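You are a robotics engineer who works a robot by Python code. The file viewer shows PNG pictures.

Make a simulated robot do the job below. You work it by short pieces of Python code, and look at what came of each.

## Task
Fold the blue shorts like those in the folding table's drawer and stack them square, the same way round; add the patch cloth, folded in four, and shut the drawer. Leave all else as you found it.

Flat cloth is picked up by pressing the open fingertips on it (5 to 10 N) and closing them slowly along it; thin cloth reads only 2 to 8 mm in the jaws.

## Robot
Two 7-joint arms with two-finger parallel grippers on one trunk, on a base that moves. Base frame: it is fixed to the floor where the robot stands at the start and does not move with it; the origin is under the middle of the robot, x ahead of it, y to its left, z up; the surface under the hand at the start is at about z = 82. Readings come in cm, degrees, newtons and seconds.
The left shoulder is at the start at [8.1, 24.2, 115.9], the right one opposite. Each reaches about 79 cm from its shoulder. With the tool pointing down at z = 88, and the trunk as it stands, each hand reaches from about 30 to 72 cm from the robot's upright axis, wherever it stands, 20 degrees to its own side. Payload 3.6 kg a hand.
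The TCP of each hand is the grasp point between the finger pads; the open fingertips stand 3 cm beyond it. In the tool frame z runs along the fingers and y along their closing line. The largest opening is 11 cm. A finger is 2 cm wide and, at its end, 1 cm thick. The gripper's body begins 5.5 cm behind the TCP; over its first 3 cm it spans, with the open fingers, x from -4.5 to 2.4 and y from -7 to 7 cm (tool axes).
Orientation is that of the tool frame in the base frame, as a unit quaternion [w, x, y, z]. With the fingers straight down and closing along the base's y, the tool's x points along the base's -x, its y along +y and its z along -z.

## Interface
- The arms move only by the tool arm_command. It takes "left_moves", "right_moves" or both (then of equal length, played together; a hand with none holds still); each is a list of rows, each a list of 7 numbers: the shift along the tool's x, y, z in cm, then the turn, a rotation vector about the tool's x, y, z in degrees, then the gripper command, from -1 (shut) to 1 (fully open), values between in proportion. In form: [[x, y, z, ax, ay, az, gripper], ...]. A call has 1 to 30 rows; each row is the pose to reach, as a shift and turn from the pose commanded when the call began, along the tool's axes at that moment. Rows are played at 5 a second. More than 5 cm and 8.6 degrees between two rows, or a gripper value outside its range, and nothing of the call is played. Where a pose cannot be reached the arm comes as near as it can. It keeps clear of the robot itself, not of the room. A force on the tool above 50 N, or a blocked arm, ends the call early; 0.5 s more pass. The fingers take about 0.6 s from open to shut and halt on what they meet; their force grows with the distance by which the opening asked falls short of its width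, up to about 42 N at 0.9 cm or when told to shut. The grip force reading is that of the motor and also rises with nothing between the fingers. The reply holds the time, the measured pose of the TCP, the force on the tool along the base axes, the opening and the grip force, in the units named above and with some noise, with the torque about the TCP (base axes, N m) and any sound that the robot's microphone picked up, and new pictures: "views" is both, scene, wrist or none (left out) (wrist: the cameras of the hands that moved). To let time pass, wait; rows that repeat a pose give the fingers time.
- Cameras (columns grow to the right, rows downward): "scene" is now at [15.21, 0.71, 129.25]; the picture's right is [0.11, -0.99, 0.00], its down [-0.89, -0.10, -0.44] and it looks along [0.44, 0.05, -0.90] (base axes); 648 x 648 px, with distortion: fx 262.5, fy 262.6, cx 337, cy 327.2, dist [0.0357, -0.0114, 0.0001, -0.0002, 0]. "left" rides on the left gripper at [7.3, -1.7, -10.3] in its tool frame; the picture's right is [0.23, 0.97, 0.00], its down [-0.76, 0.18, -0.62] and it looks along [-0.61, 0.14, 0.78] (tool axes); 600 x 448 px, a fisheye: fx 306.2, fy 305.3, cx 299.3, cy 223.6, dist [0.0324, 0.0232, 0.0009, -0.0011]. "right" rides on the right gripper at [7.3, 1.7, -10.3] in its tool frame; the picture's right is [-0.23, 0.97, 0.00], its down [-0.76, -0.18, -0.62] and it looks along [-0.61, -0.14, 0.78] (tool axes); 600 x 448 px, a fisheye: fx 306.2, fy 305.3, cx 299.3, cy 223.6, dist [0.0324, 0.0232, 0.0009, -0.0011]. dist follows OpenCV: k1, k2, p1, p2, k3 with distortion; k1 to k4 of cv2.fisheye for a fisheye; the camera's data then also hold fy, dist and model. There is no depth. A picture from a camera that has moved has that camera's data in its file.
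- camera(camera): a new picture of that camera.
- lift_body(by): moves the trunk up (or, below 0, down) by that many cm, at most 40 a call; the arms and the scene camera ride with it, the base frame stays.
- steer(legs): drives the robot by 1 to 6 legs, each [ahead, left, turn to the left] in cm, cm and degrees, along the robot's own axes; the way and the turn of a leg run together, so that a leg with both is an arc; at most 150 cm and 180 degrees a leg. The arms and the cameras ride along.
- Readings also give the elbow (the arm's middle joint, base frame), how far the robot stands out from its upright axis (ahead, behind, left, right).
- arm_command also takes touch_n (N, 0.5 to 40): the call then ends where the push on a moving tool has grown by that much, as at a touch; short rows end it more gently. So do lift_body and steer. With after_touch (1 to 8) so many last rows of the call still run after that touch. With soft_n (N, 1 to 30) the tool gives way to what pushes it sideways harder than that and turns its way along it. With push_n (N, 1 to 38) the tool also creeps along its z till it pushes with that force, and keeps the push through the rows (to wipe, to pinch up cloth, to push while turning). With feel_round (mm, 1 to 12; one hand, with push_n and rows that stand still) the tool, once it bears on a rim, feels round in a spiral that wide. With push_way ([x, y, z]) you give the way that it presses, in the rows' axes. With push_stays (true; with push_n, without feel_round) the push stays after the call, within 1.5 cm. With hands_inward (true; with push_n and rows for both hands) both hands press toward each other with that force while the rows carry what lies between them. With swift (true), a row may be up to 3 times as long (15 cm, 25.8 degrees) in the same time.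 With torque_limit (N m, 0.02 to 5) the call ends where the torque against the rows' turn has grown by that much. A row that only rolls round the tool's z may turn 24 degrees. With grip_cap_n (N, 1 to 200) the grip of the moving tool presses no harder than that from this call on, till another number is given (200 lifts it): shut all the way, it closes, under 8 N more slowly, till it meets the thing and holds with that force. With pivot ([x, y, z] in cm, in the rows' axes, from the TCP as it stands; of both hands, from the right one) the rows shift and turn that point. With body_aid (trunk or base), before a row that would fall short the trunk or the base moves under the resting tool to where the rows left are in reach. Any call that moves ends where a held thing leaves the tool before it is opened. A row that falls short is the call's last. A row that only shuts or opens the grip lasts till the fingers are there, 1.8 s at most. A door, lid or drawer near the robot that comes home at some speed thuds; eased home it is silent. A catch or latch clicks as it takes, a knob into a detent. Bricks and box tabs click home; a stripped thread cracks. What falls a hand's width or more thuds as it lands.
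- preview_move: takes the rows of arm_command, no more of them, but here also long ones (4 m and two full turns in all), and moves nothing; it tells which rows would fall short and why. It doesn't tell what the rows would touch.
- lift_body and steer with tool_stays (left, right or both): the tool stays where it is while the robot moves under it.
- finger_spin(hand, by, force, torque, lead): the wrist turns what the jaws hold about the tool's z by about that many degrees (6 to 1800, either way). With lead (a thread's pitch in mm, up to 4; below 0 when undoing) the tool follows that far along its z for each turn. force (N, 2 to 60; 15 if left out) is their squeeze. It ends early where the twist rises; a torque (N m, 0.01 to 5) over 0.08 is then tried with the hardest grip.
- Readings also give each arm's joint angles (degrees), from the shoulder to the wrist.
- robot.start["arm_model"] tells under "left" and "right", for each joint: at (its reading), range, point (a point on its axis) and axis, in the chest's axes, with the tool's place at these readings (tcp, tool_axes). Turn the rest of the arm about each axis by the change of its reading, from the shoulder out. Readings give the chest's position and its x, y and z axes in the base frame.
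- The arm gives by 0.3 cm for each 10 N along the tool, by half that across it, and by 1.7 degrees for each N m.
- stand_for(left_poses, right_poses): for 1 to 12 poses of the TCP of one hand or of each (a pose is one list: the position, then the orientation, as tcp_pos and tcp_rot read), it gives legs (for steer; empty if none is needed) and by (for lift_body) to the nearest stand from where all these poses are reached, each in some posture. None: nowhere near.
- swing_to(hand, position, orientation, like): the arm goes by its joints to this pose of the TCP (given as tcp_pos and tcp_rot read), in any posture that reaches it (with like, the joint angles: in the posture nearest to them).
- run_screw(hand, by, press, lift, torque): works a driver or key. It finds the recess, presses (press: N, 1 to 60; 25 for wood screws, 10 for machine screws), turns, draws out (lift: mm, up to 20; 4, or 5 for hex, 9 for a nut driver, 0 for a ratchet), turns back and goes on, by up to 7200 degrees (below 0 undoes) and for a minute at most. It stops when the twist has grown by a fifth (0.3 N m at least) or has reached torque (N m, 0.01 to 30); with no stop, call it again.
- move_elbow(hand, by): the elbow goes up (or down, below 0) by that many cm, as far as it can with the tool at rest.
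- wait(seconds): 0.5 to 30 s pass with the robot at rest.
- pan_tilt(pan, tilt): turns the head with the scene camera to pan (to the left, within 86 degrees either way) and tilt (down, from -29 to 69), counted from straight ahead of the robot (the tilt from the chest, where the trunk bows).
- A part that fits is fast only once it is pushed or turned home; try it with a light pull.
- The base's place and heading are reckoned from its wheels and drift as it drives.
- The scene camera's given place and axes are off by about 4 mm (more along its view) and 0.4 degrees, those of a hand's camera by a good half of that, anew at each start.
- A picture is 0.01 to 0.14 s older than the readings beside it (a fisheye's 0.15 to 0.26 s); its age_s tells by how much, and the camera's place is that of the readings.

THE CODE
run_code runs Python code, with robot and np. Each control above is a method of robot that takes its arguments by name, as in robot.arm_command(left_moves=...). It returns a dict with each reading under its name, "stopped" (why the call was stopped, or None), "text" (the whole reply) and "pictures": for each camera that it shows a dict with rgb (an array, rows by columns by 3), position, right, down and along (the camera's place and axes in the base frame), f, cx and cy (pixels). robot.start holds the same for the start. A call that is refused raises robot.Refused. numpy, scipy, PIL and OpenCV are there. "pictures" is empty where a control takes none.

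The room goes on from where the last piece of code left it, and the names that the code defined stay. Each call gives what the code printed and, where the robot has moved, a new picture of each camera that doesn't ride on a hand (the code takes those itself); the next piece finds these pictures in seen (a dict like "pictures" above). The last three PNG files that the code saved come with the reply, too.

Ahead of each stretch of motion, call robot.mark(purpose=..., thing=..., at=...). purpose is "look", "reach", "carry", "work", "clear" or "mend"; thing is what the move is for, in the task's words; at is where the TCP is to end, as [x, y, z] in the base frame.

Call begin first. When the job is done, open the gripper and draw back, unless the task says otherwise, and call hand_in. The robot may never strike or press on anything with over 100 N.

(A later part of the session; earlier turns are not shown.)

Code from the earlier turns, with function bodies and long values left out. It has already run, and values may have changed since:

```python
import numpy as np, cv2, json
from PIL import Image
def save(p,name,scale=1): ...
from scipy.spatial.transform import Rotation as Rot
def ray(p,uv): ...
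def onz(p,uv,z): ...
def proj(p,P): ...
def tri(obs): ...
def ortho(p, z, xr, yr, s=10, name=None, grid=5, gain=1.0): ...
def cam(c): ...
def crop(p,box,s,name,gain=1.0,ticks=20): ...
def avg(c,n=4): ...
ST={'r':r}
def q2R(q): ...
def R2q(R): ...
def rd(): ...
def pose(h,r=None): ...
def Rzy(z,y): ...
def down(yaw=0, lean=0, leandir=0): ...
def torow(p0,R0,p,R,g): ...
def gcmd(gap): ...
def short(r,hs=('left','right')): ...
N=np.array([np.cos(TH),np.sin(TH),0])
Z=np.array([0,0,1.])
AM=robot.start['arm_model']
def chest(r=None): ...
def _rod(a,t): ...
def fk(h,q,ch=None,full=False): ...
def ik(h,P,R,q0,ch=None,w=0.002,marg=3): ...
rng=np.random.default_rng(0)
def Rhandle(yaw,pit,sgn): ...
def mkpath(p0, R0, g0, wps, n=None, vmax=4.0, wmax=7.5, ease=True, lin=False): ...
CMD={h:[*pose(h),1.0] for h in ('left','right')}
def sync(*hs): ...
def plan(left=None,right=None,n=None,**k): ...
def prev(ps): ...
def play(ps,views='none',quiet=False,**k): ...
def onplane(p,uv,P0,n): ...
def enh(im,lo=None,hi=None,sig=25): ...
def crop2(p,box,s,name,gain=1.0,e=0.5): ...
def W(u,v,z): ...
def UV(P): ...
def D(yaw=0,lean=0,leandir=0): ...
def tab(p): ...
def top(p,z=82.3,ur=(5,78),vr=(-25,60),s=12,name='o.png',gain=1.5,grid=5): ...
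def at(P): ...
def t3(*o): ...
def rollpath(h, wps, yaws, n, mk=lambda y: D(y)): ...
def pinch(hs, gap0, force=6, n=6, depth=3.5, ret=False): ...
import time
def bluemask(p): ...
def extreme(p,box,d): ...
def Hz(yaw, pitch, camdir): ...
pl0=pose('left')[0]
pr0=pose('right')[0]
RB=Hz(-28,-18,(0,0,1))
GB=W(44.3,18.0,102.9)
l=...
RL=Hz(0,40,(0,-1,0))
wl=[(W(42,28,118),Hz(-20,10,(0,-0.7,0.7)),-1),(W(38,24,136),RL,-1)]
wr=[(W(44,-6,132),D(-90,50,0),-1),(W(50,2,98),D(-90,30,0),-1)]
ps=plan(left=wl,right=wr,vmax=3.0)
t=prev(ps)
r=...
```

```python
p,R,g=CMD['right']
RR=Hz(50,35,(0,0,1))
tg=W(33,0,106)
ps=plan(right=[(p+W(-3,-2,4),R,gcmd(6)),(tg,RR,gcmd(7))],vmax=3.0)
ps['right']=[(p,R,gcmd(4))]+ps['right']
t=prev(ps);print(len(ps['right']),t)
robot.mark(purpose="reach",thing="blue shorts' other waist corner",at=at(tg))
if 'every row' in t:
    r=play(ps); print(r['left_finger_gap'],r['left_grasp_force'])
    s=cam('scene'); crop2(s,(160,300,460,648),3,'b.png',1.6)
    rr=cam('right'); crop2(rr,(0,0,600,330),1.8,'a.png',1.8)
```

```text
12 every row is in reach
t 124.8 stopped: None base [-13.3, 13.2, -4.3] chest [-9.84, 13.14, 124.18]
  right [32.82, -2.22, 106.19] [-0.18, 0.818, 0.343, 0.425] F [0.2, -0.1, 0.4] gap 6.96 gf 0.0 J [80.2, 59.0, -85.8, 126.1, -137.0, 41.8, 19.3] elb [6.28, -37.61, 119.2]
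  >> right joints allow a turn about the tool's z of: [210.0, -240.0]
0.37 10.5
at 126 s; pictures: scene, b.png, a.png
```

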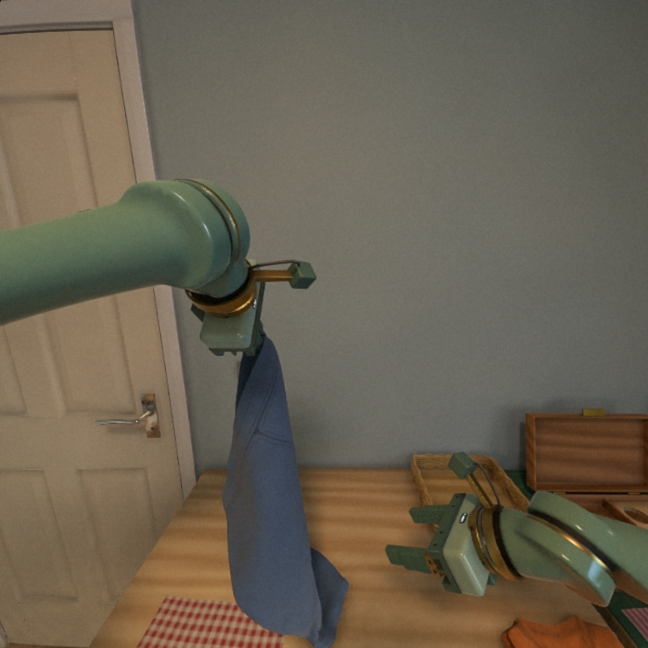

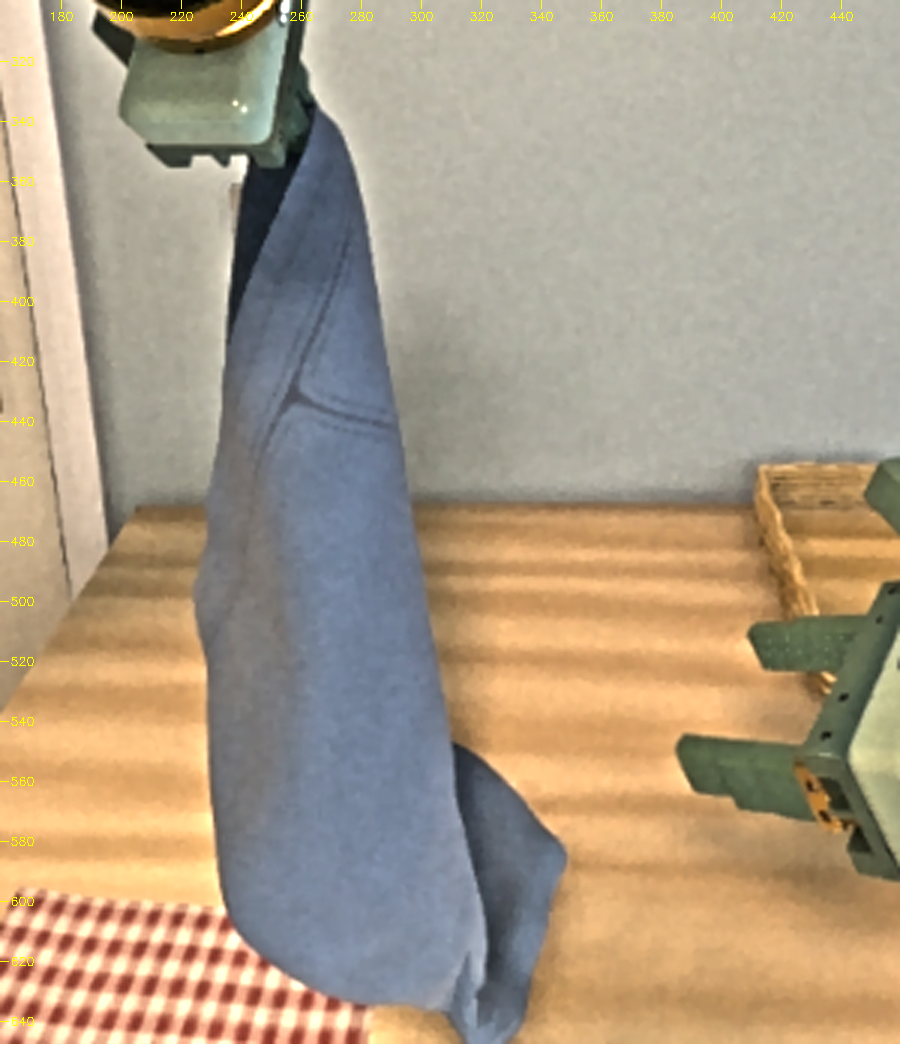

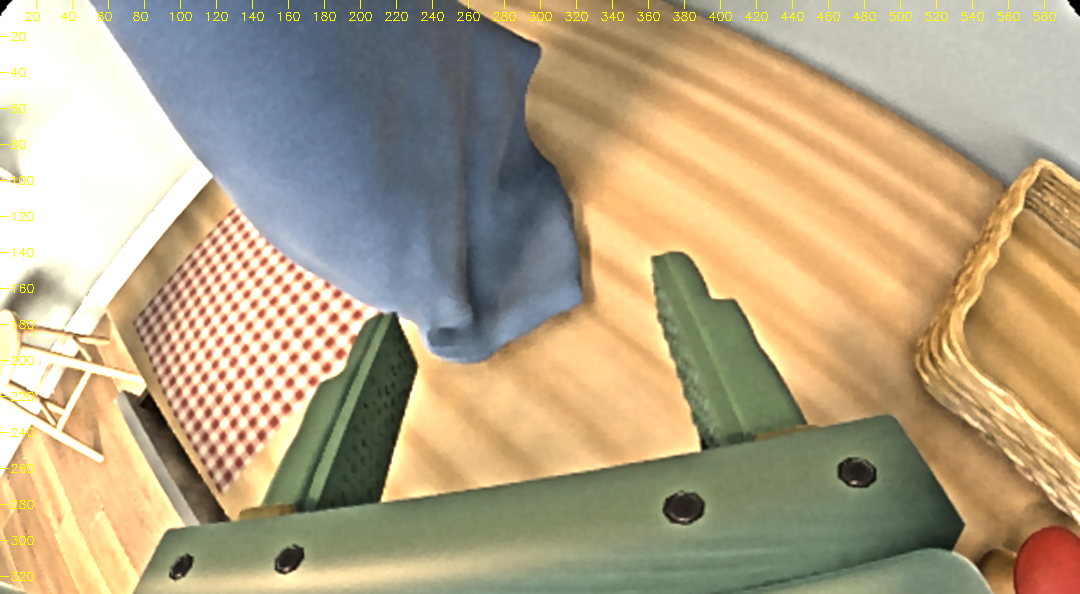

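```python
def Rl(yaw,pitch): return Rot.from_euler('z',yaw,degrees=True)*Hz(0,pitch,(0,-1,0))
for pit,u,v in ((75,33,24),(85,33,24),(65,30,26)):
    wl=[(W(35,24,143),Rl(70,(40+pit)/2+8),-1),(W(u,v,145),Rl(140,pit),-1)]
    ps=plan(left=wl,vmax=3.0,n=28); t=prev(ps);print(len(ps['left']),t)
    if 'every row' in t: break
robot.mark(purpose="work",thing="blue shorts",at=at(wl[-1][0]))
if 'every row' in t:
    r=play(ps); time.sleep(2)
    s=cam('scene'); crop2(s,(140,220,460,648),2.5,'b.png',1.6)
    rr=cam('right'); crop2(rr,(0,0,600,330),1.8,'a.png',1.8)
```

```text
28 left hand would fall short: row 12, 13, 14, 15, 16, 17, 18, 19, 20, 21, 22, 23, 24, 25, 26, 27, 28 (row 12: joint 5 at its end (1 is at the shoulder); short by 0.4 cm and 5.0 degrees; the last pose is in reach with the trunk moved by 20.0 cm; with body_aid the robot looks for a place from which the rows are in reach)
28 left hand would fall short: row 12, 13, 14, 15, 16, 17, 18, 19, 20, 21, 22, 23, 24, 25, 26, 27, 28 (row 12: joint 5 at its end (1 is at the shoulder); short by 0.5 cm and 7.0 degrees; the last pose is in reach with the trunk moved by 10.0 cm; with body_aid the robot looks for a place from which the rows are in reach)
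28 left hand would fall short: row 12, 13, 14, 15, 16, 17, 18, 19, 20, 21, 22, 23, 24, 25, 26, 27, 28 (row 12: joint 5 at its end (1 is at the shoulder); short by 0.3 cm and 4.0 degrees; the last pose is in reach with the trunk moved by 15.0 cm; with body_aid the robot looks for a place from which the rows are in reach)
at 127 s; pictures: scene
```

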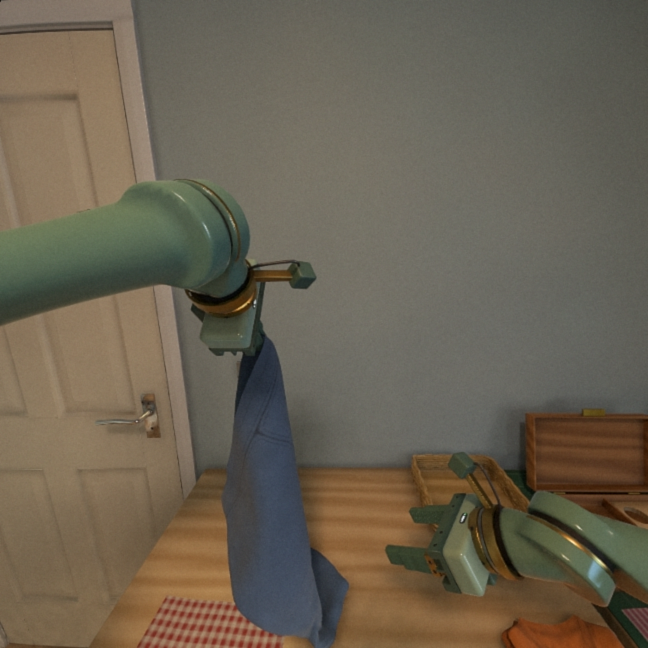

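```python
ok=None
for lean,ld,u,v,z in ((15,0,36,22,143),(20,-20,36,22,143),(25,0,38,22,144),(25,-30,38,20,144),(35,-20,38,20,144)):
    wl=[(W(37,23,z-2),D(160,(50+lean)/2-5,ld/2),-1),(W(u,v,z),D(230,lean,ld),-1)]
    ps=plan(left=wl,vmax=3.0,n=26); t=prev(ps);print(lean,ld,len(ps['left']),t[:150])
    if 'every row' in t and ok is None: ok=(ps,wl)
```

```text
15 0 26 left hand would fall short: row 26 (row 26: joint 5 at its end (1 is at the shoulder); short by 0.3 cm and 4.0 degrees; another posture of the arm rea
20 -20 26 every row is in reach
25 0 26 every row is in reach
25 -30 26 every row is in reach
35 -20 26 every row is in reach
at 127 s; pictures: scene
```

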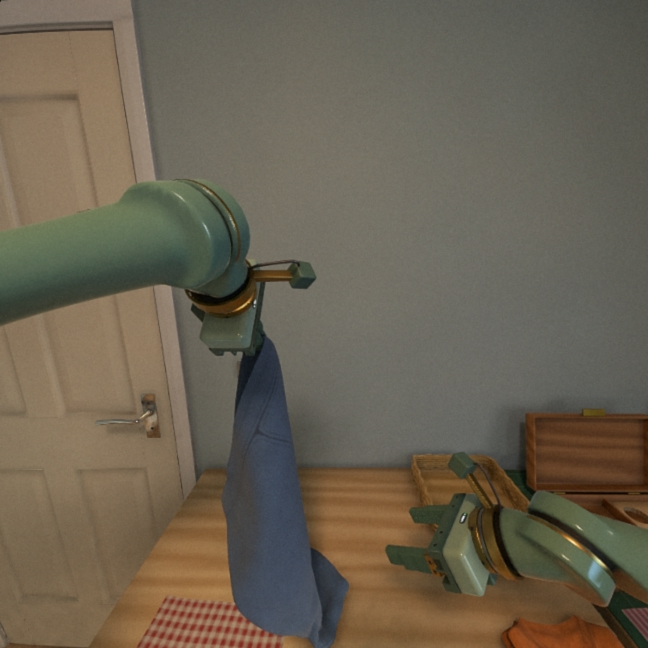

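```python
ps,wl=ok
robot.mark(purpose="work",thing="blue shorts",at=at(wl[-1][0]))
r=play(ps); time.sleep(2)
s=cam('scene'); crop2(s,(140,220,460,648),2.5,'b.png',1.6)
rr=cam('right'); crop2(rr,(0,0,600,330),1.8,'a.png',1.8)
```

```text
t 133.2 stopped: None base [-13.3, 13.2, -4.3] chest [-9.84, 13.15, 124.13]
  left [37.58, 19.42, 143.12] [0.128, 0.907, 0.385, 0.115] F [2.9, -1.4, -3.5] gap 0.37 gf 10.8 J [143.1, 15.5, -97.1, 59.3, 161.5, -123.7, -39.4] elb [15.41, 41.0, 146.29]
  >> left joints allow a turn about the tool's z of: [160.0, -210.0]
at 137 s; pictures: scene, b.png, a.png
```

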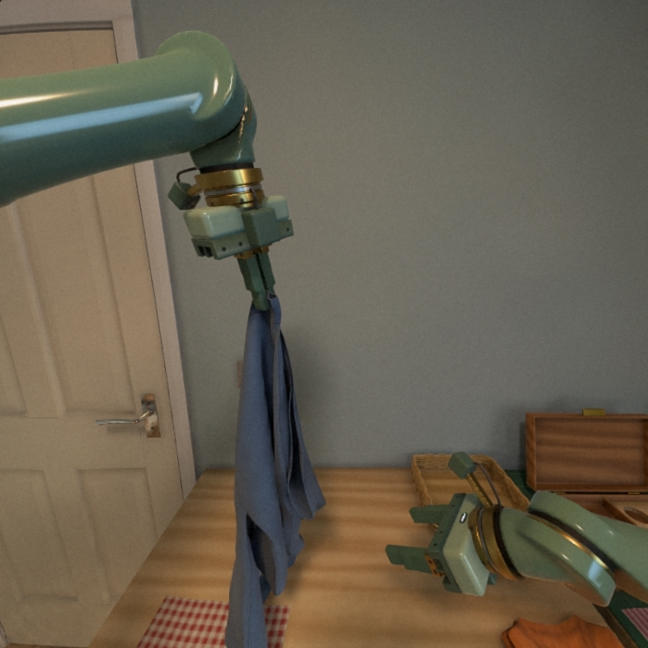

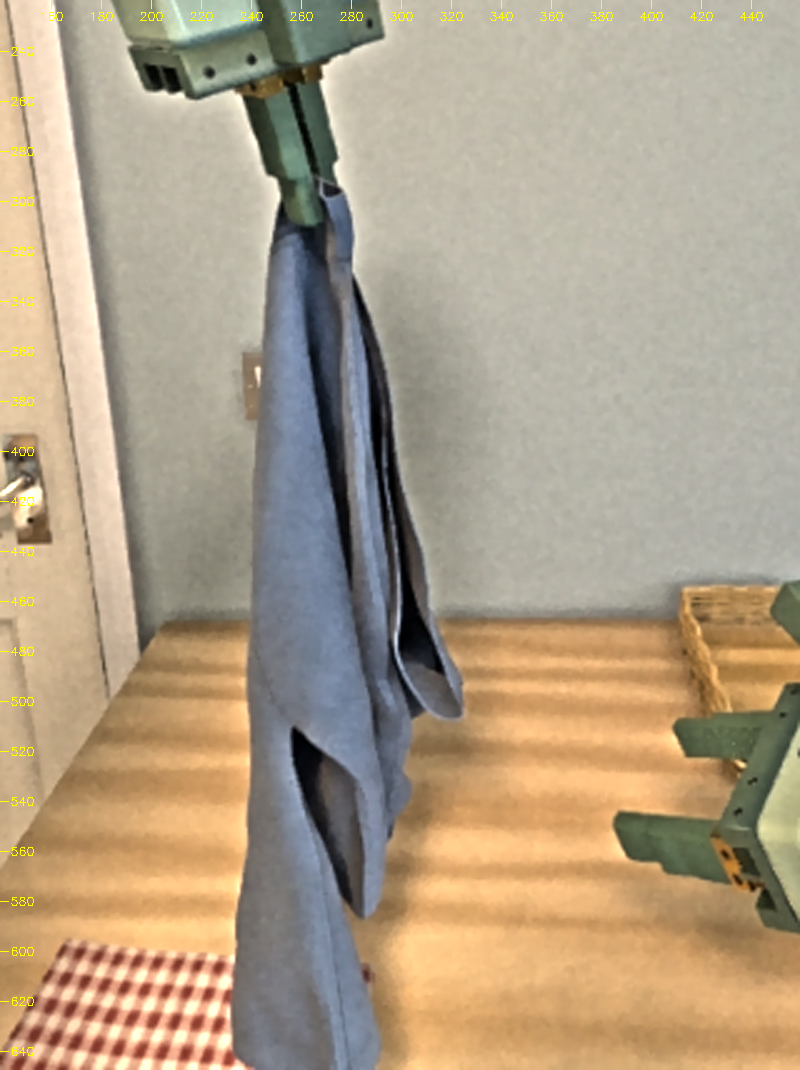

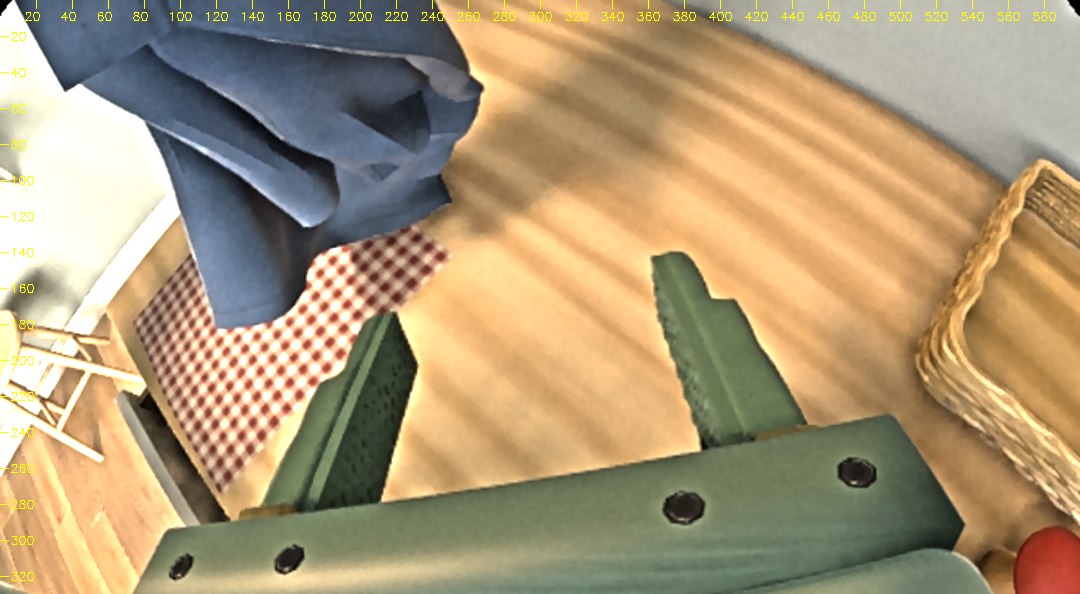

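```python
p,R=pose('left'); tipL=p+R.apply([0,0,2])
s=cam('scene')
for u in (32,36,40,44):
    X=onplane(s,[(320,505)],W(u,0,0),N); print(UV(X),np.linalg.norm(X-tipL))
RR=Hz(40,0,(0,0,1)); tg=W(30,6.5,111)
ps=plan(right=[(tg,RR,gcmd(8))],vmax=3.0); t=prev(ps);print(t)
robot.mark(purpose="reach",thing="blue shorts' other waist corner",at=at(tg))
if 'every row' in t:
    r=play(ps); time.sleep(3)
    s=cam('scene'); rr=cam('right')
    crop2(s,(200,400,440,640),3.5,'b.png',1.6); crop2(rr,(60,0,540,330),2.2,'a.png',1.8)
```

```text
[[ 32.    14.54 113.09]] 29.440872922801688
[[ 36.    14.83 109.  ]] 32.982804225457585
[[ 40.    15.11 104.9 ]] 37.076403845867915
[[ 44.    15.4  100.81]] 41.558970646030616
every row is in reach
t 143.0 stopped: None base [-13.31, 13.19, -4.3] chest [-9.86, 13.14, 124.13]
  right [30.23, 4.42, 111.18] [-0.216, 0.673, 0.216, 0.673] F [0.2, 0.1, 0.6] gap 7.96 gf 0.1 J [6.7, 4.9, -17.2, 136.0, -163.4, 55.6, -31.8] elb [-6.69, -13.2, 92.81]
  >> right joints allow a turn about the tool's z of: [20.0, -140.0]
at 145 s; pictures: scene, b.png, a.png
```

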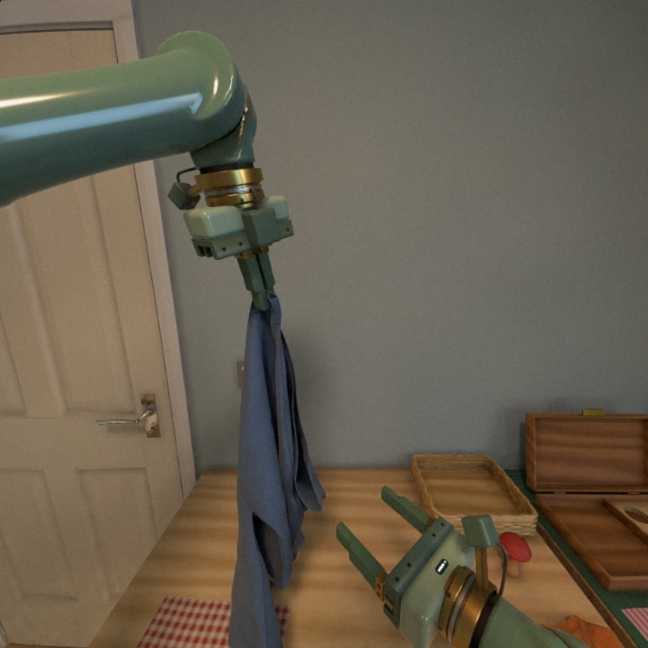

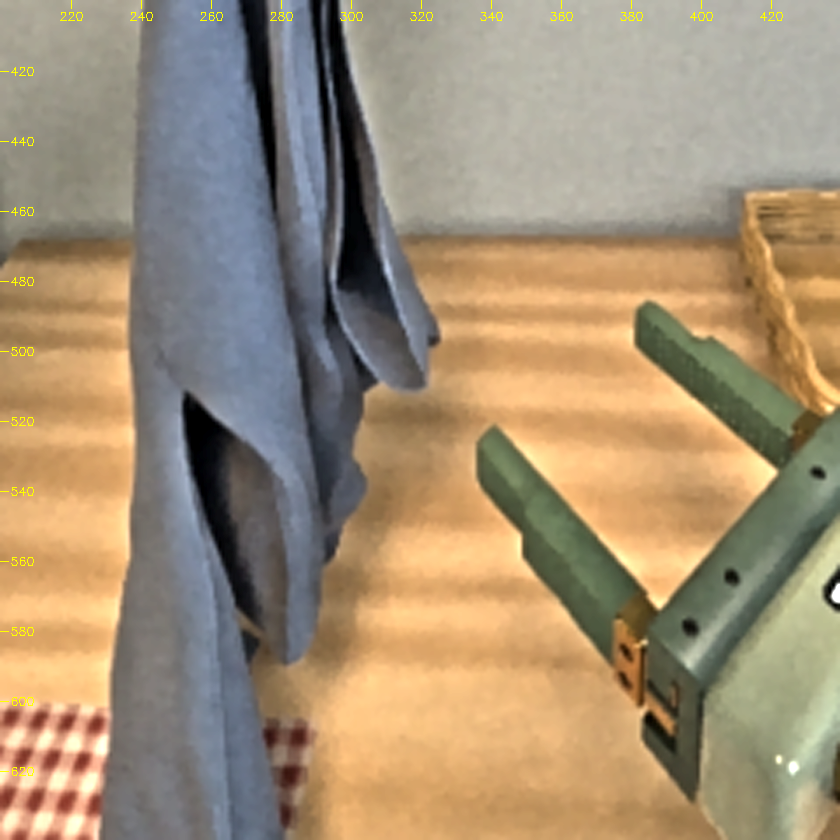

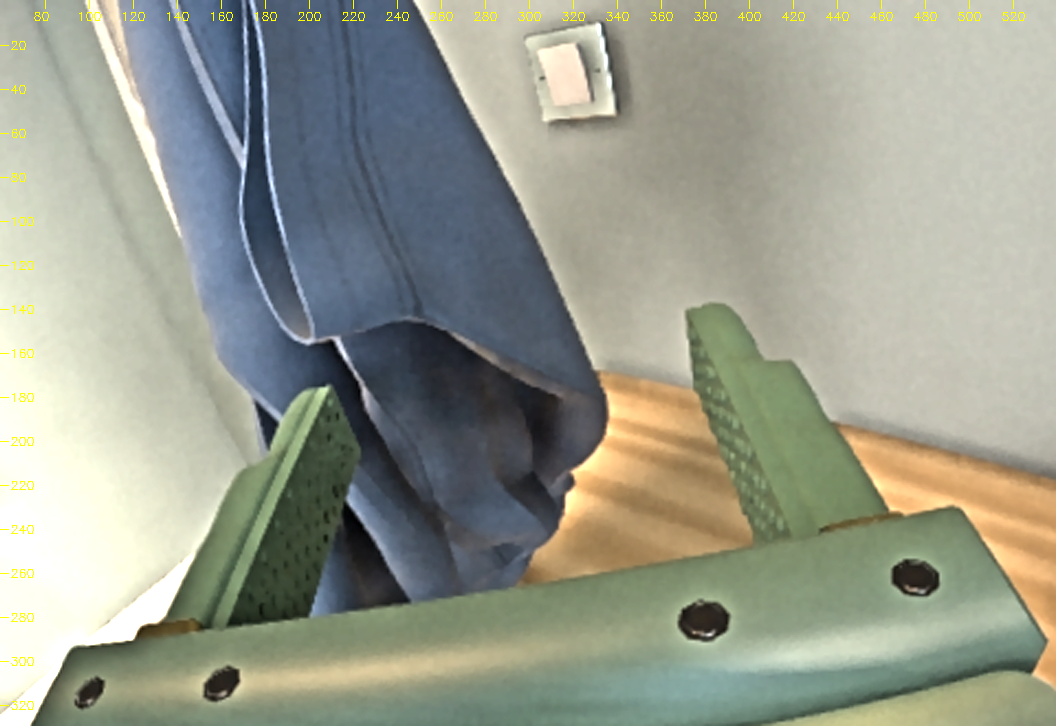

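```python
print('A',t3((rr,(200,155)),(s,(318,511))))
print('seam',t3((rr,(250,143)),(s,(325,497))))
print('left lip',t3((rr,(169,95)),(s,(294.5,480))))
print('right lip',t3((rr,(183,80)),(s,(308,465))))
ims=[]
for i in range(4):
    a=cam('right'); b=cam('scene'); ims.append(np.vstack([crop2(a,(140,60,290,210),3,None,1.8),crop2(b,(240,430,390,580),3,None,1.6)])); time.sleep(0.1)
Image.fromarray(np.hstack(ims)).save('a.png')
```

```text
A (array([ 31.02,  14.82, 112.64]), array([0.35, 0.35]))
seam (array([ 34.2 ,  14.02, 111.79]), array([0.3, 0.3]))
left lip (array([ 32.26,  18.18, 116.31]), array([0.42, 0.42]))
right lip (array([ 33.14,  16.54, 117.34]), array([0.89, 0.89]))
at 145 s; pictures: a.png
```

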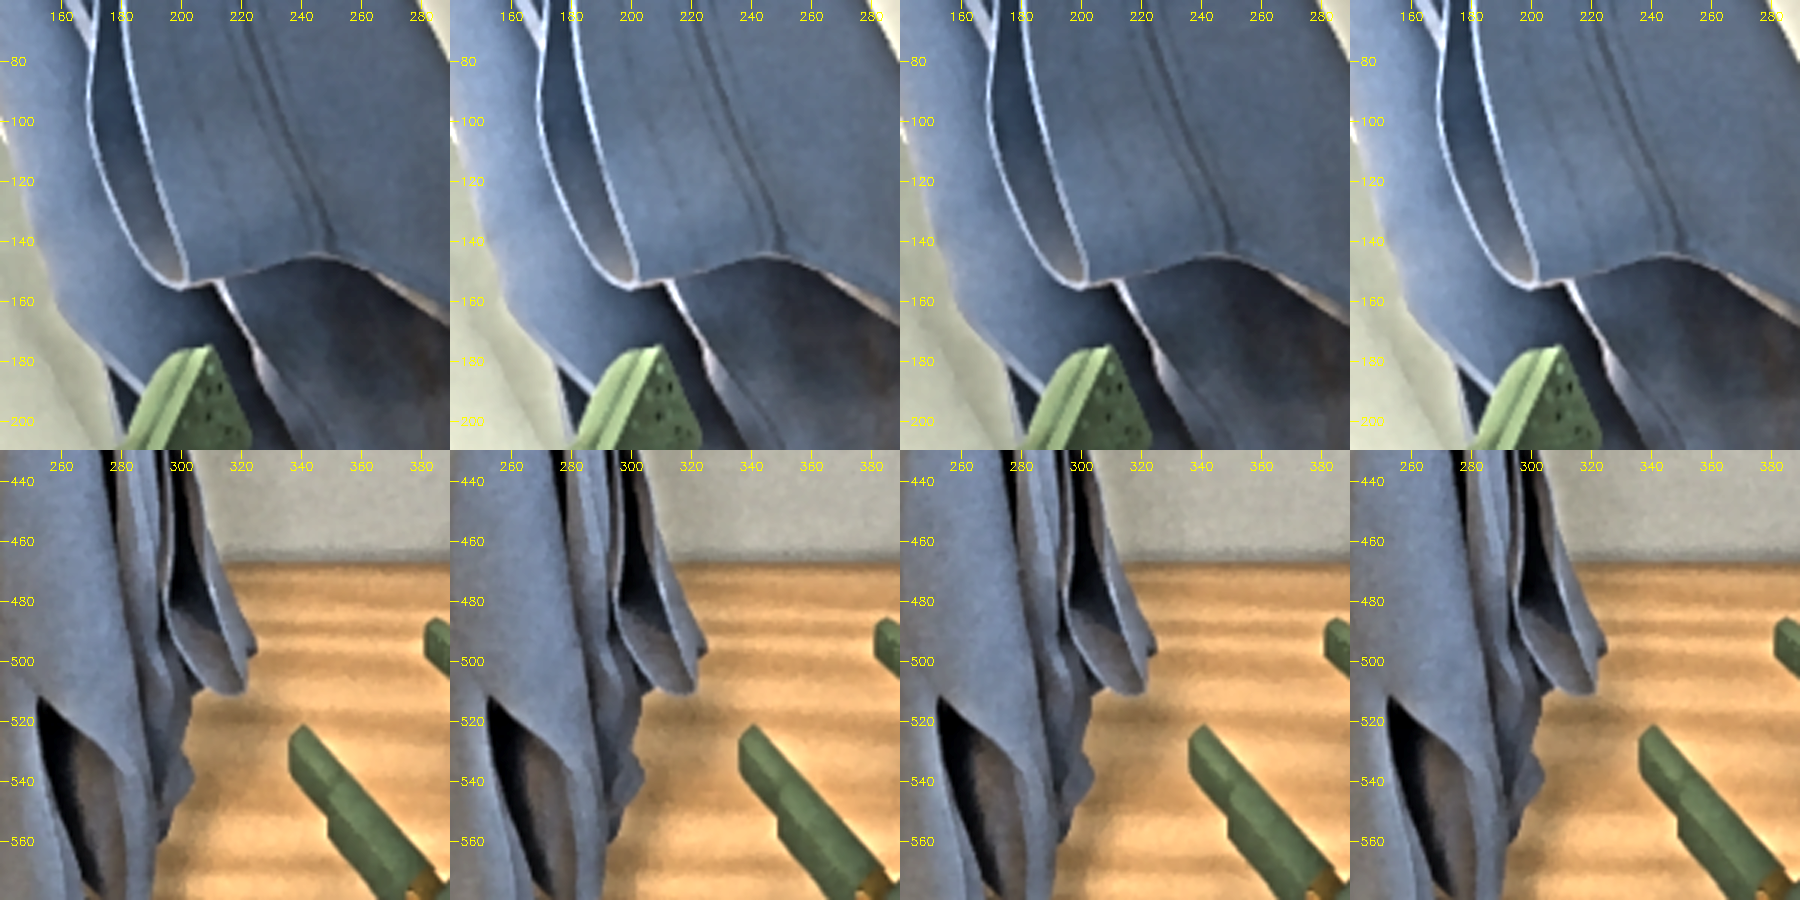

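```python
GA=W(31.8,15.5,114.0); ok=None
for hd in (10,18,26):
    RA=Hz(hd,0,(0,0.3,0.95)); za=RA.apply([0,0,1])
    ps=plan(right=[(W(26.3,10.8,112.8),Hz((hd+40)/2,0,(0,0.15,1)),gcmd(7)),(GA-5.2*za,RA,gcmd(6.2)),(GA,RA,gcmd(6))],vmax=2.0)
    t=prev(ps);print(hd,len(ps['right']),t[:200])
    if 'every row' in t: ok=ps;break
if ok:
    robot.mark(purpose="reach",thing="blue shorts' other waist corner",at=at(GA))
    r=play(ok)
    s=cam('scene'); rr=cam('right')
    crop2(s,(200,400,440,640),3.5,'b.png',1.6); crop2(rr,(60,0,540,330),2.2,'a.png',1.8)
```

```text
10 9 right hand would fall short: row 1, 2, 3, 4, 5, 6, 7, 8, 9 (row 1: joint 5 at its end (1 is at the shoulder); short by 0.9 cm and 2.0 degrees; another posture of the arm reaches the last pose; with bo
18 9 right hand would fall short: row 1, 2, 3, 4, 5, 6, 7, 8, 9 (row 1: joint 5 at its end (1 is at the shoulder); short by 0.7 cm and 1.0 degrees; another posture of the arm reaches the last pose; with bo
26 8 right hand would fall short: row 2, 3, 4, 5, 6, 7, 8 (row 2: joint 5 at its end (1 is at the shoulder); short by 2.2 cm and 4.0 degrees; another posture of the arm reaches the last pose; with body_aid
at 145 s; pictures: scene
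```

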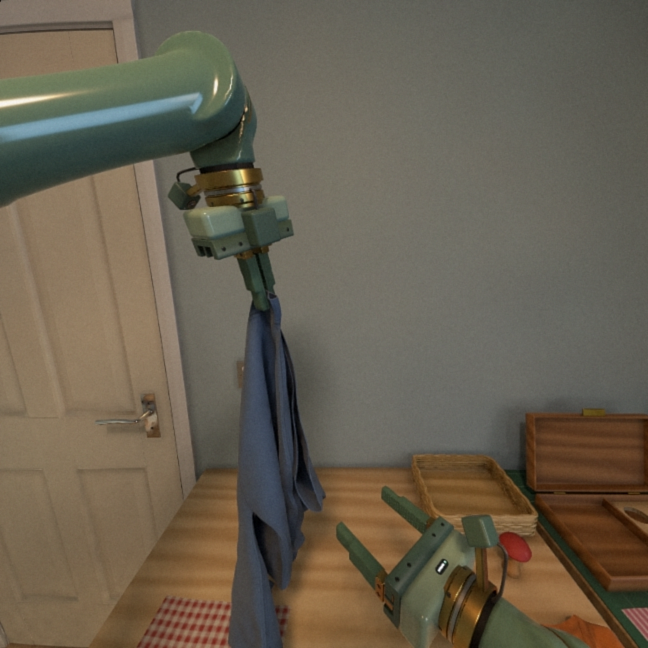

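```python
res={}
for pit in (10,20,30):
  for hd in (8,16,24):
    RA=Hz(hd,pit,(0,0.3,0.95)); za=RA.apply([0,0,1])
    ps=plan(right=[(W(27.2,10.0,113.5+pit/15),Hz((hd+40)/2+4,pit*0.8,(0,0.15,1)),gcmd(7)),(GA-5.2*za,RA,gcmd(6.2)),(GA,RA,gcmd(6))],vmax=2.0)
    t=prev(ps);print(pit,hd,len(ps['right']),t[:170]); res[pit,hd]=(ps,t,RA)
```

```text
10 8 10 right hand would fall short: row 1, 2, 3, 4, 5, 6, 7, 8, 9, 10 (row 1: joint 5 at its end (1 is at the shoulder); short by 0.8 cm and 2.0 degrees; another posture of the 
10 16 10 right hand would fall short: row 1, 2, 3, 4, 5, 6, 7, 8, 9, 10 (row 1: joint 5 at its end (1 is at the shoulder); short by 0.6 cm and 1.0 degrees; another posture of the 
10 24 9 right hand would fall short: row 1, 2, 3, 4, 5, 6, 7, 8, 9 (row 1: joint 5 at its end (1 is at the shoulder); short by 0.7 cm and 1.0 degrees; another posture of the arm 
20 8 10 right hand would fall short: row 1, 2, 3, 4, 5, 6, 7, 8, 9, 10 (row 1: joint 5 at its end (1 is at the shoulder); short by 0.8 cm and 2.0 degrees; another posture of the 
20 16 9 right hand would fall short: row 1, 2, 3, 4, 5, 6, 7, 8, 9 (row 1: joint 5 at its end (1 is at the shoulder); short by 0.9 cm and 2.0 degrees; another posture of the arm 
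20 24 9 right hand would fall short: row 1, 2, 3, 4, 5, 6, 7, 8, 9 (row 1: joint 5 at its end (1 is at the shoulder); short by 0.8 cm and 2.0 degrees; another posture of the arm 
30 8 11 right hand would fall short: row 1, 2, 3, 4, 5, 6, 7, 8, 9, 10, 11 (row 1: joint 5 at its end (1 is at the shoulder); short by 0.7 cm and 2.0 degrees; another posture of 
30 16 10 right hand would fall short: row 1, 2, 3, 4, 5, 6, 7, 8, 9, 10 (row 1: joint 5 at its end (1 is at the shoulder); short by 0.8 cm and 3.0 degrees; another posture of the 
30 24 9 right hand would fall short: row 1, 2, 3, 4, 5, 6, 7, 8, 9 (row 1: joint 5 at its end (1 is at the shoulder); short by 0.9 cm and 3.0 degrees; another posture of the arm
at 145 s; pictures: scene
```

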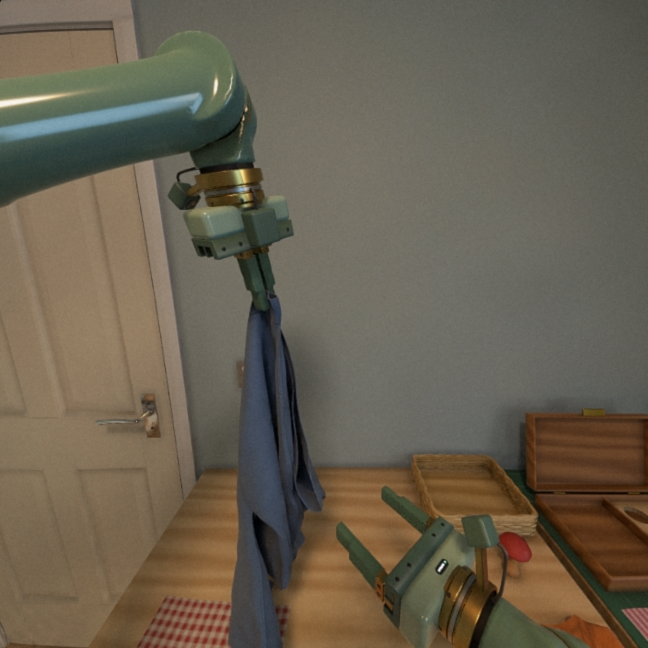

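```python
q0=np.array(ST['r']['right_joint angles'])
for pit in (0,20,35,50):
  for hd in (5,20,35):
    RA=Hz(hd,pit,(0,0.3,0.95)); so=[]
    for k in range(10):
        q,e=ik('right',GA,RA,q0+rng.normal(0,45,7))
        if e<.1 and q[4]<-60 and q[5]>0: so.append(q)
    so.sort(key=lambda q:-q[4])
    print(pit,hd,[(q.round(0).tolist()) for q in so[:1]+so[-1:]])
for pit in (20,35):
  for hd in (10,22,34):
    RA=Hz(hd,pit,(0,0.3,0.95)); za=RA.apply([0,0,1])
    ps=plan(right=[(W(30,6.5,112.5),Hz(42,pit,(0,0.05,1)),gcmd(7)),(GA-5.2*za,RA,gcmd(6.2)),(GA,RA,gcmd(6))],vmax=2.0)
    t=prev(ps);print(pit,hd,len(ps['right']),t[:170]); res[pit,hd]=(ps,t,RA)
```

```text
0 5 []
0 20 []
0 35 []
20 5 [[139.0, -11.0, -129.0, 121.0, -161.0, 91.0, 99.0], [139.0, -11.0, -129.0, 121.0, -161.0, 91.0, 99.0]]
20 20 []
20 35 []
35 5 [[119.0, 6.0, -107.0, 118.0, -161.0, 102.0, 62.0], [119.0, 6.0, -107.0, 118.0, -161.0, 102.0, 62.0]]
35 20 [[118.0, 14.0, -108.0, 122.0, -161.0, 85.0, 60.0], [118.0, 14.0, -108.0, 122.0, -161.0, 85.0, 60.0]]
35 35 [[104.0, 25.0, -96.0, 124.0, -161.0, 77.0, 42.0], [103.0, 25.0, -95.0, 124.0, -161.0, 77.0, 42.0]]
50 5 [[103.0, 10.0, -88.0, 111.0, -161.0, 116.0, 30.0], [103.0, 10.0, -88.0, 111.0, -161.0, 116.0, 30.0]]
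50 20 [[101.0, 16.0, -86.0, 114.0, -155.0, 102.0, 25.0], [95.0, 15.0, -81.0, 114.0, -161.0, 109.0, 19.0]]
50 35 [[98.0, 21.0, -83.0, 115.0, -147.0, 91.0, 17.0], [84.0, 18.0, -69.0, 115.0, -161.0, 107.0, 2.0]]
20 10 13 right hand would fall short: row 2, 3, 4, 5, 6, 7, 8, 9, 10, 11, 12, 13 (row 2: joint 5 at its end (1 is at the shoulder); short by 0.6 cm and 7.0 degrees; another postur
20 22 12 right hand would fall short: row 2, 3, 4, 5, 6, 7, 8, 9, 10, 11, 12 (row 2: joint 5 at its end (1 is at the shoulder); short by 0.6 cm and 8.0 degrees; another posture of
20 34 11 right hand would fall short: row 2, 3, 4, 5, 6, 7, 8, 9, 10, 11 (row 2: joint 5 at its end (1 is at the shoulder); short by 0.6 cm and 8.0 degrees; another posture of the
35 10 16 right hand would fall short: row 2, 3, 4, 5, 6, 7, 8, 9, 10, 11, 12, 13, 14, 15, 16 (row 2: joint 5 at its end (1 is at the shoulder); short by 0.3 cm and 7.0 degrees; an
35 22 15 right hand would fall short: row 2, 3, 4, 5, 6, 7, 8, 9, 10, 11, 12, 13, 14, 15 (row 2: joint 5 at its end (1 is at the shoulder); short by 0.3 cm and 7.0 degrees; anothe
35 34 14 right hand would fall short: row 2, 3, 4, 5, 6, 7, 8, 9, 10, 11, 12, 13, 14 (row 2: joint 5 at its end (1 is at the shoulder); short by 0.2 cm and 8.0 degrees; another po
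at 145 s; pictures: scene
```

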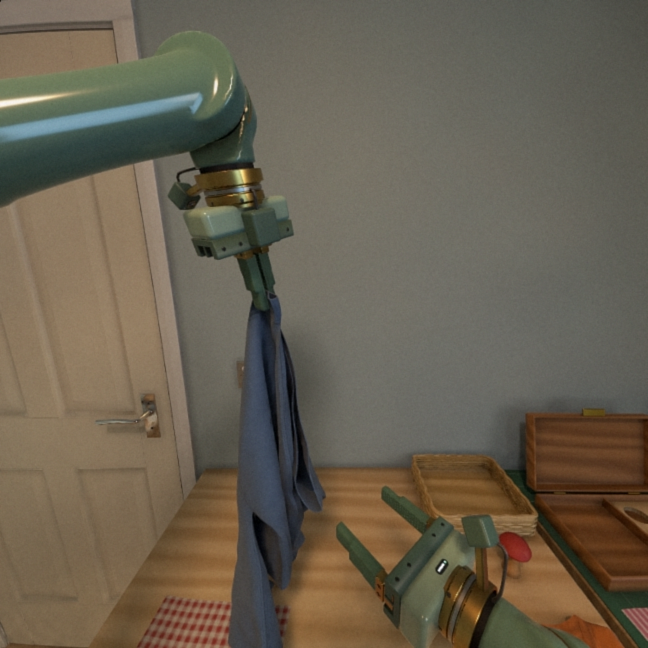

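```python
def allsol(h,P,R,n=24,ch=None):
    rg=np.array(AM[h]['range']); so=[]
    for k in range(n):
        q,e=ik(h,P,R,rng.uniform(rg[:,0],rg[:,1]),ch)
        if e<.1 and q[2]<30: so.append(q)
    return np.array(so)
def summ(so):
    out=[]
    for nm,m in (('A',lambda q:q[4]<0 and q[5]>0),('B',lambda q:q[4]>0 and q[5]<0),('C',lambda q:q[4]<0 and q[5]<0),('D',lambda q:q[4]>0 and q[5]>0)):
        s_=[q for q in so if m(q)]
        if s_:
            s_.sort(key=lambda q:q[0]); out.append(nm+' '+str(s_[0].round(0).astype(int).tolist())+'..'+str(s_[-1].round(0).astype(int).tolist()))
    return '\n      '.join(out)
for h,v,yw in (('left',24,90),('right',-6,-90)):
    for u,z,ln in ((52,124,50),(34,104,40),(16,86,25)):
        print(h,u,z,ln,'\n     ',summ(allsol(h,W(u,v,z),D(yw,ln,0))))
for pit,hd in ((0,10),(20,10),(20,30),(38,25)):
    print('grasp',pit,hd,'\n     ',summ(allsol('right',GA,Hz(hd,pit,(0,0.3,0.95)))))
```

```text
left 52 124 50 
      A [99, 23, -72, 81, -161, 97, -64]..[137, 14, -134, 81, -106, 51, -31]
      B [71, -20, 2, 81, 20, -118, 131]..[85, 15, -48, 81, 67, -112, 169]
      D [70, -20, 2, 81, 120, 118, -128]..[78, 7, -34, 81, 158, 119, -98]
left 34 104 40 
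      A [105, 34, -111, 124, -161, 91, -16]..[127, 20, -136, 124, -148, 67, 11]
      B [23, -20, -14, 124, 23, -130, 137]..[109, 32, -116, 124, 73, -87, -140]
      D [44, 20, -43, 124, 140, 139, -93]..[53, 27, -53, 124, 153, 133, -78]
left 16 86 25 
      B [-23, -20, -19, 133, 3, -99, 120]..[92, 16, -139, 133, 56, -91, -105]
      D [-23, -20, -19, 133, 123, 99, -121]..[9, 27, -53, 133, 134, 123, -75]
right 52 124 50 
      A [106, 33, -82, 85, -148, 86, -61]..[126, 31, -114, 85, -125, 65, -45]
      B [71, -20, 13, 85, 17, -118, 119]..[138, 23, -134, 85, 98, -49, 169]
      D [72, 6, -18, 85, 148, 122, -115]..[72, 6, -18, 85, 148, 122, -115]
right 34 104 40 
      A [104, 47, -111, 128, -161, 86, -22]..[105, 47, -111, 128, -161, 85, -22]
      B [24, -20, -1, 128, 29, -131, 126]..[65, 46, -66, 128, 71, -110, -164]
      D [32, 16, -23, 128, 137, 138, -113]..[45, 35, -42, 128, 161, 126, -81]
right 16 86 25 
      B [-21, -20, -4, 137, 16, -101, 109]..[93, 32, -144, 137, 45, -87, -115]
      D [-9, 23, -28, 137, 141, 112, -91]..[16, 46, -58, 137, 153, 109, -57]
grasp 0 10 
      C [13, -15, -44, 123, -29, -63, -156]..[42, 7, -66, 123, -10, -97, -112]
      D [8, -20, -41, 123, 120, 57, -15]..[80, 12, -97, 123, 117, 126, 29]
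grasp 20 10 
      A [146, -14, -134, 123, -161, 80, 111]..[146, -14, -134, 123, -161, 79, 111]
      B [39, -6, -52, 123, 15, -117, -123]..[149, -17, -136, 123, 63, -76, -21]
      D [23, -20, -43, 123, 114, 101, -33]..[102, 10, -102, 123, 161, 119, 48]
grasp 20 30 
      B [55, 16, -59, 128, 36, -98, -118]..[125, 13, -124, 128, 37, -77, -50]
      D [66, 21, -69, 128, 160, 96, 16]..[68, 21, -71, 128, 161, 95, 18]
grasp 38 25 
      A [107, 19, -97, 122, -161, 88, 44]..[159, -14, -144, 122, -158, 31, 131]
      B [48, -5, -43, 122, 57, -135, -120]..[91, 19, -82, 122, 71, -102, -90]
      D [55, 2, -49, 122, 146, 132, -28]..[55, 2, -49, 122, 146, 132, -28]
at 145 s; pictures: none, as the robot has not moved
```

```python
ok=None
for wr in ([(W(33,1,108),Hz(50,28,(0,0,1)),gcmd(7)),(W(31,-2,112),Hz(35,38,(0,0.15,1)),gcmd(7))],
           [(W(33,0,106),Hz(50,35,(0,0,1)),gcmd(7)),(W(31,-2,112),Hz(35,38,(0,0.15,1)),gcmd(7))]):
  for ln in (25,35):
    wl=[(W(45,11.5,139),D(242,ln,-25),-1)]
    ps=plan(left=wl,right=wr,vmax=2.0,n=18); t=prev(ps);print(ln,len(ps['left']),t[:260])
    if 'every row' in t and ok is None: ok=ps
```

```text
25 18 left hand would fall short: row 18 (row 18: the arm is stretched; short by 0.6 cm and 0.0 degrees; the last pose is in reach with the trunk moved by 5.0 cm; with body_aid the robot looks for a place from which the rows are in reach)
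35 18 every row is in reach
25 18 left hand would fall short: row 18 (row 18: the arm is stretched; short by 0.6 cm and 0.0 degrees; the last pose is in reach with the trunk moved by 5.0 cm; with body_aid the robot looks for a place from which the rows are in reach)
35 18 every row is in reach
at 145 s; pictures: scene
```

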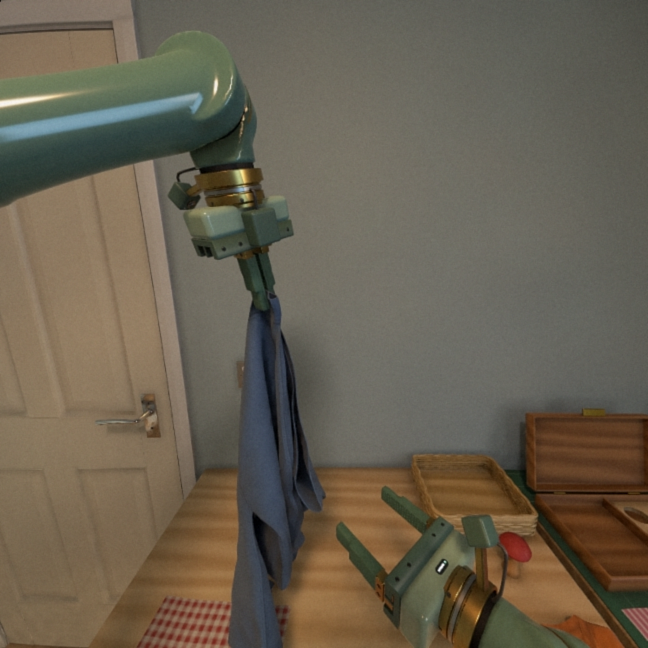

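```python
robot.mark(purpose="reach",thing="blue shorts' other waist corner",at=at(W(31,-2,112)))
r=play(ok); time.sleep(3)
s=cam('scene'); rr=cam('right')
crop2(s,(240,380,480,620),3.5,'b.png',1.6); crop2(rr,(60,0,540,330),2.2,'a.png',1.8)
```

```text
t 149.9 stopped: None base [-13.3, 13.2, -4.3] chest [-9.84, 13.12, 124.14]
  left [45.76, 8.34, 139.11] [0.253, 0.835, 0.462, 0.158] F [2.8, -1.0, -3.8] gap 0.37 gf 11.1 J [132.7, 1.6, -94.4, 46.7, 135.4, -96.4, -40.6] elb [18.8, 33.19, 142.49]
  right [30.65, -4.09, 112.18] [-0.084, 0.846, 0.301, 0.431] F [0.1, 0.1, 0.5] gap 7.07 gf 0.1 J [44.2, 40.1, -29.4, 137.2, -164.1, 101.7, -13.0] elb [6.2, -31.4, 106.1]
  >> left joints allow a turn about the tool's z of: [140.0, -220.0]
  >> right joints allow a turn about the tool's z of: [180.0, -250.0]
at 153 s; pictures: scene, b.png, a.png
```

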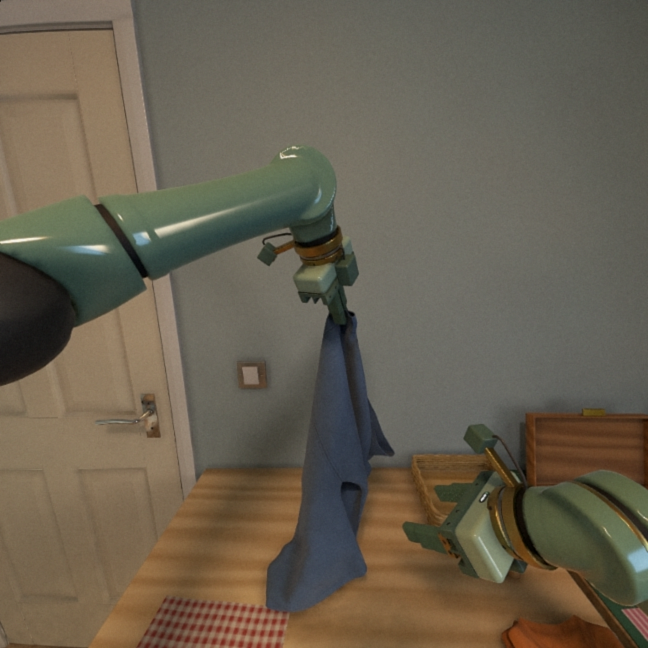

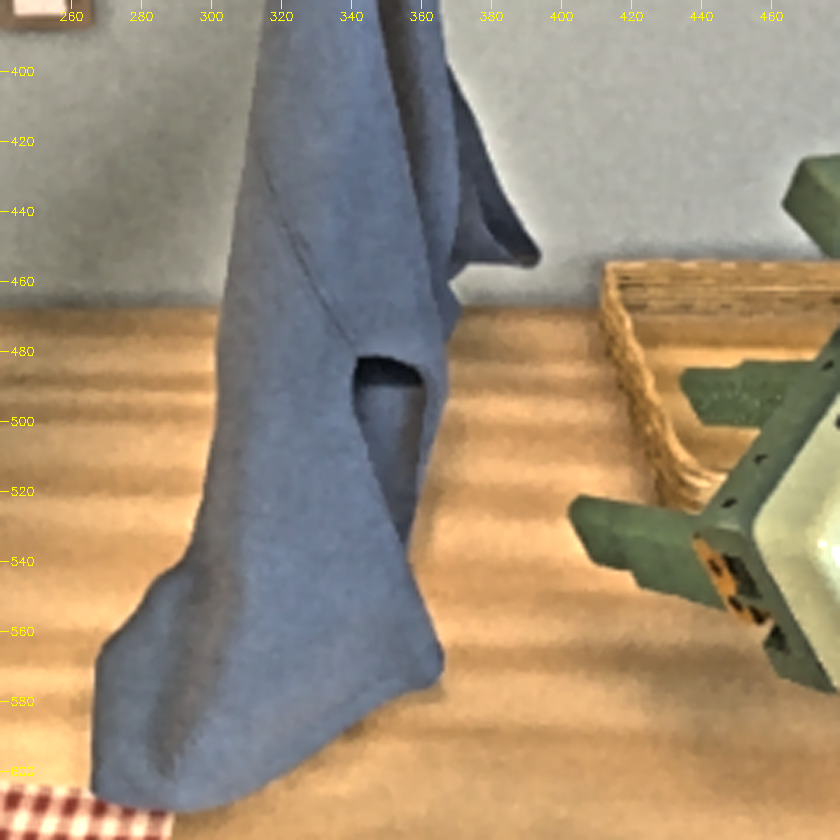

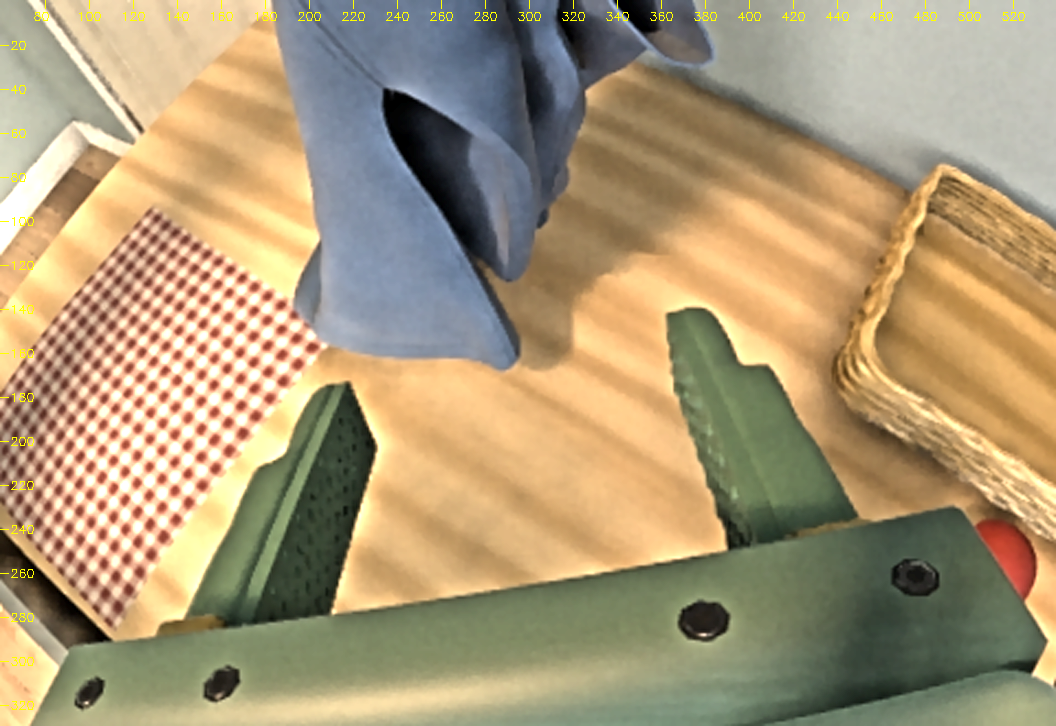

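```python
time.sleep(2)
s=cam('scene'); rr=cam('right')
a=extreme(rr,(330,0,420,60),(0.7,0.7)); b=extreme(s,(372,420,410,463),(0.9,0.4)); print(a,b,t3((rr,a),(s,b)))
Image.fromarray(np.hstack([crop2(rr,(290,0,410,100),5,None,1.8),crop2(s,(330,390,430,490),5,None,1.6)])).save('a.png')
```

```text
(np.float64(383.25), np.float64(27.0)) (np.float64(390.5), np.float64(450.0)) (array([ 47.57,   1.15, 109.07]), array([0.72, 0.72]))
at 153 s; pictures: a.png
```

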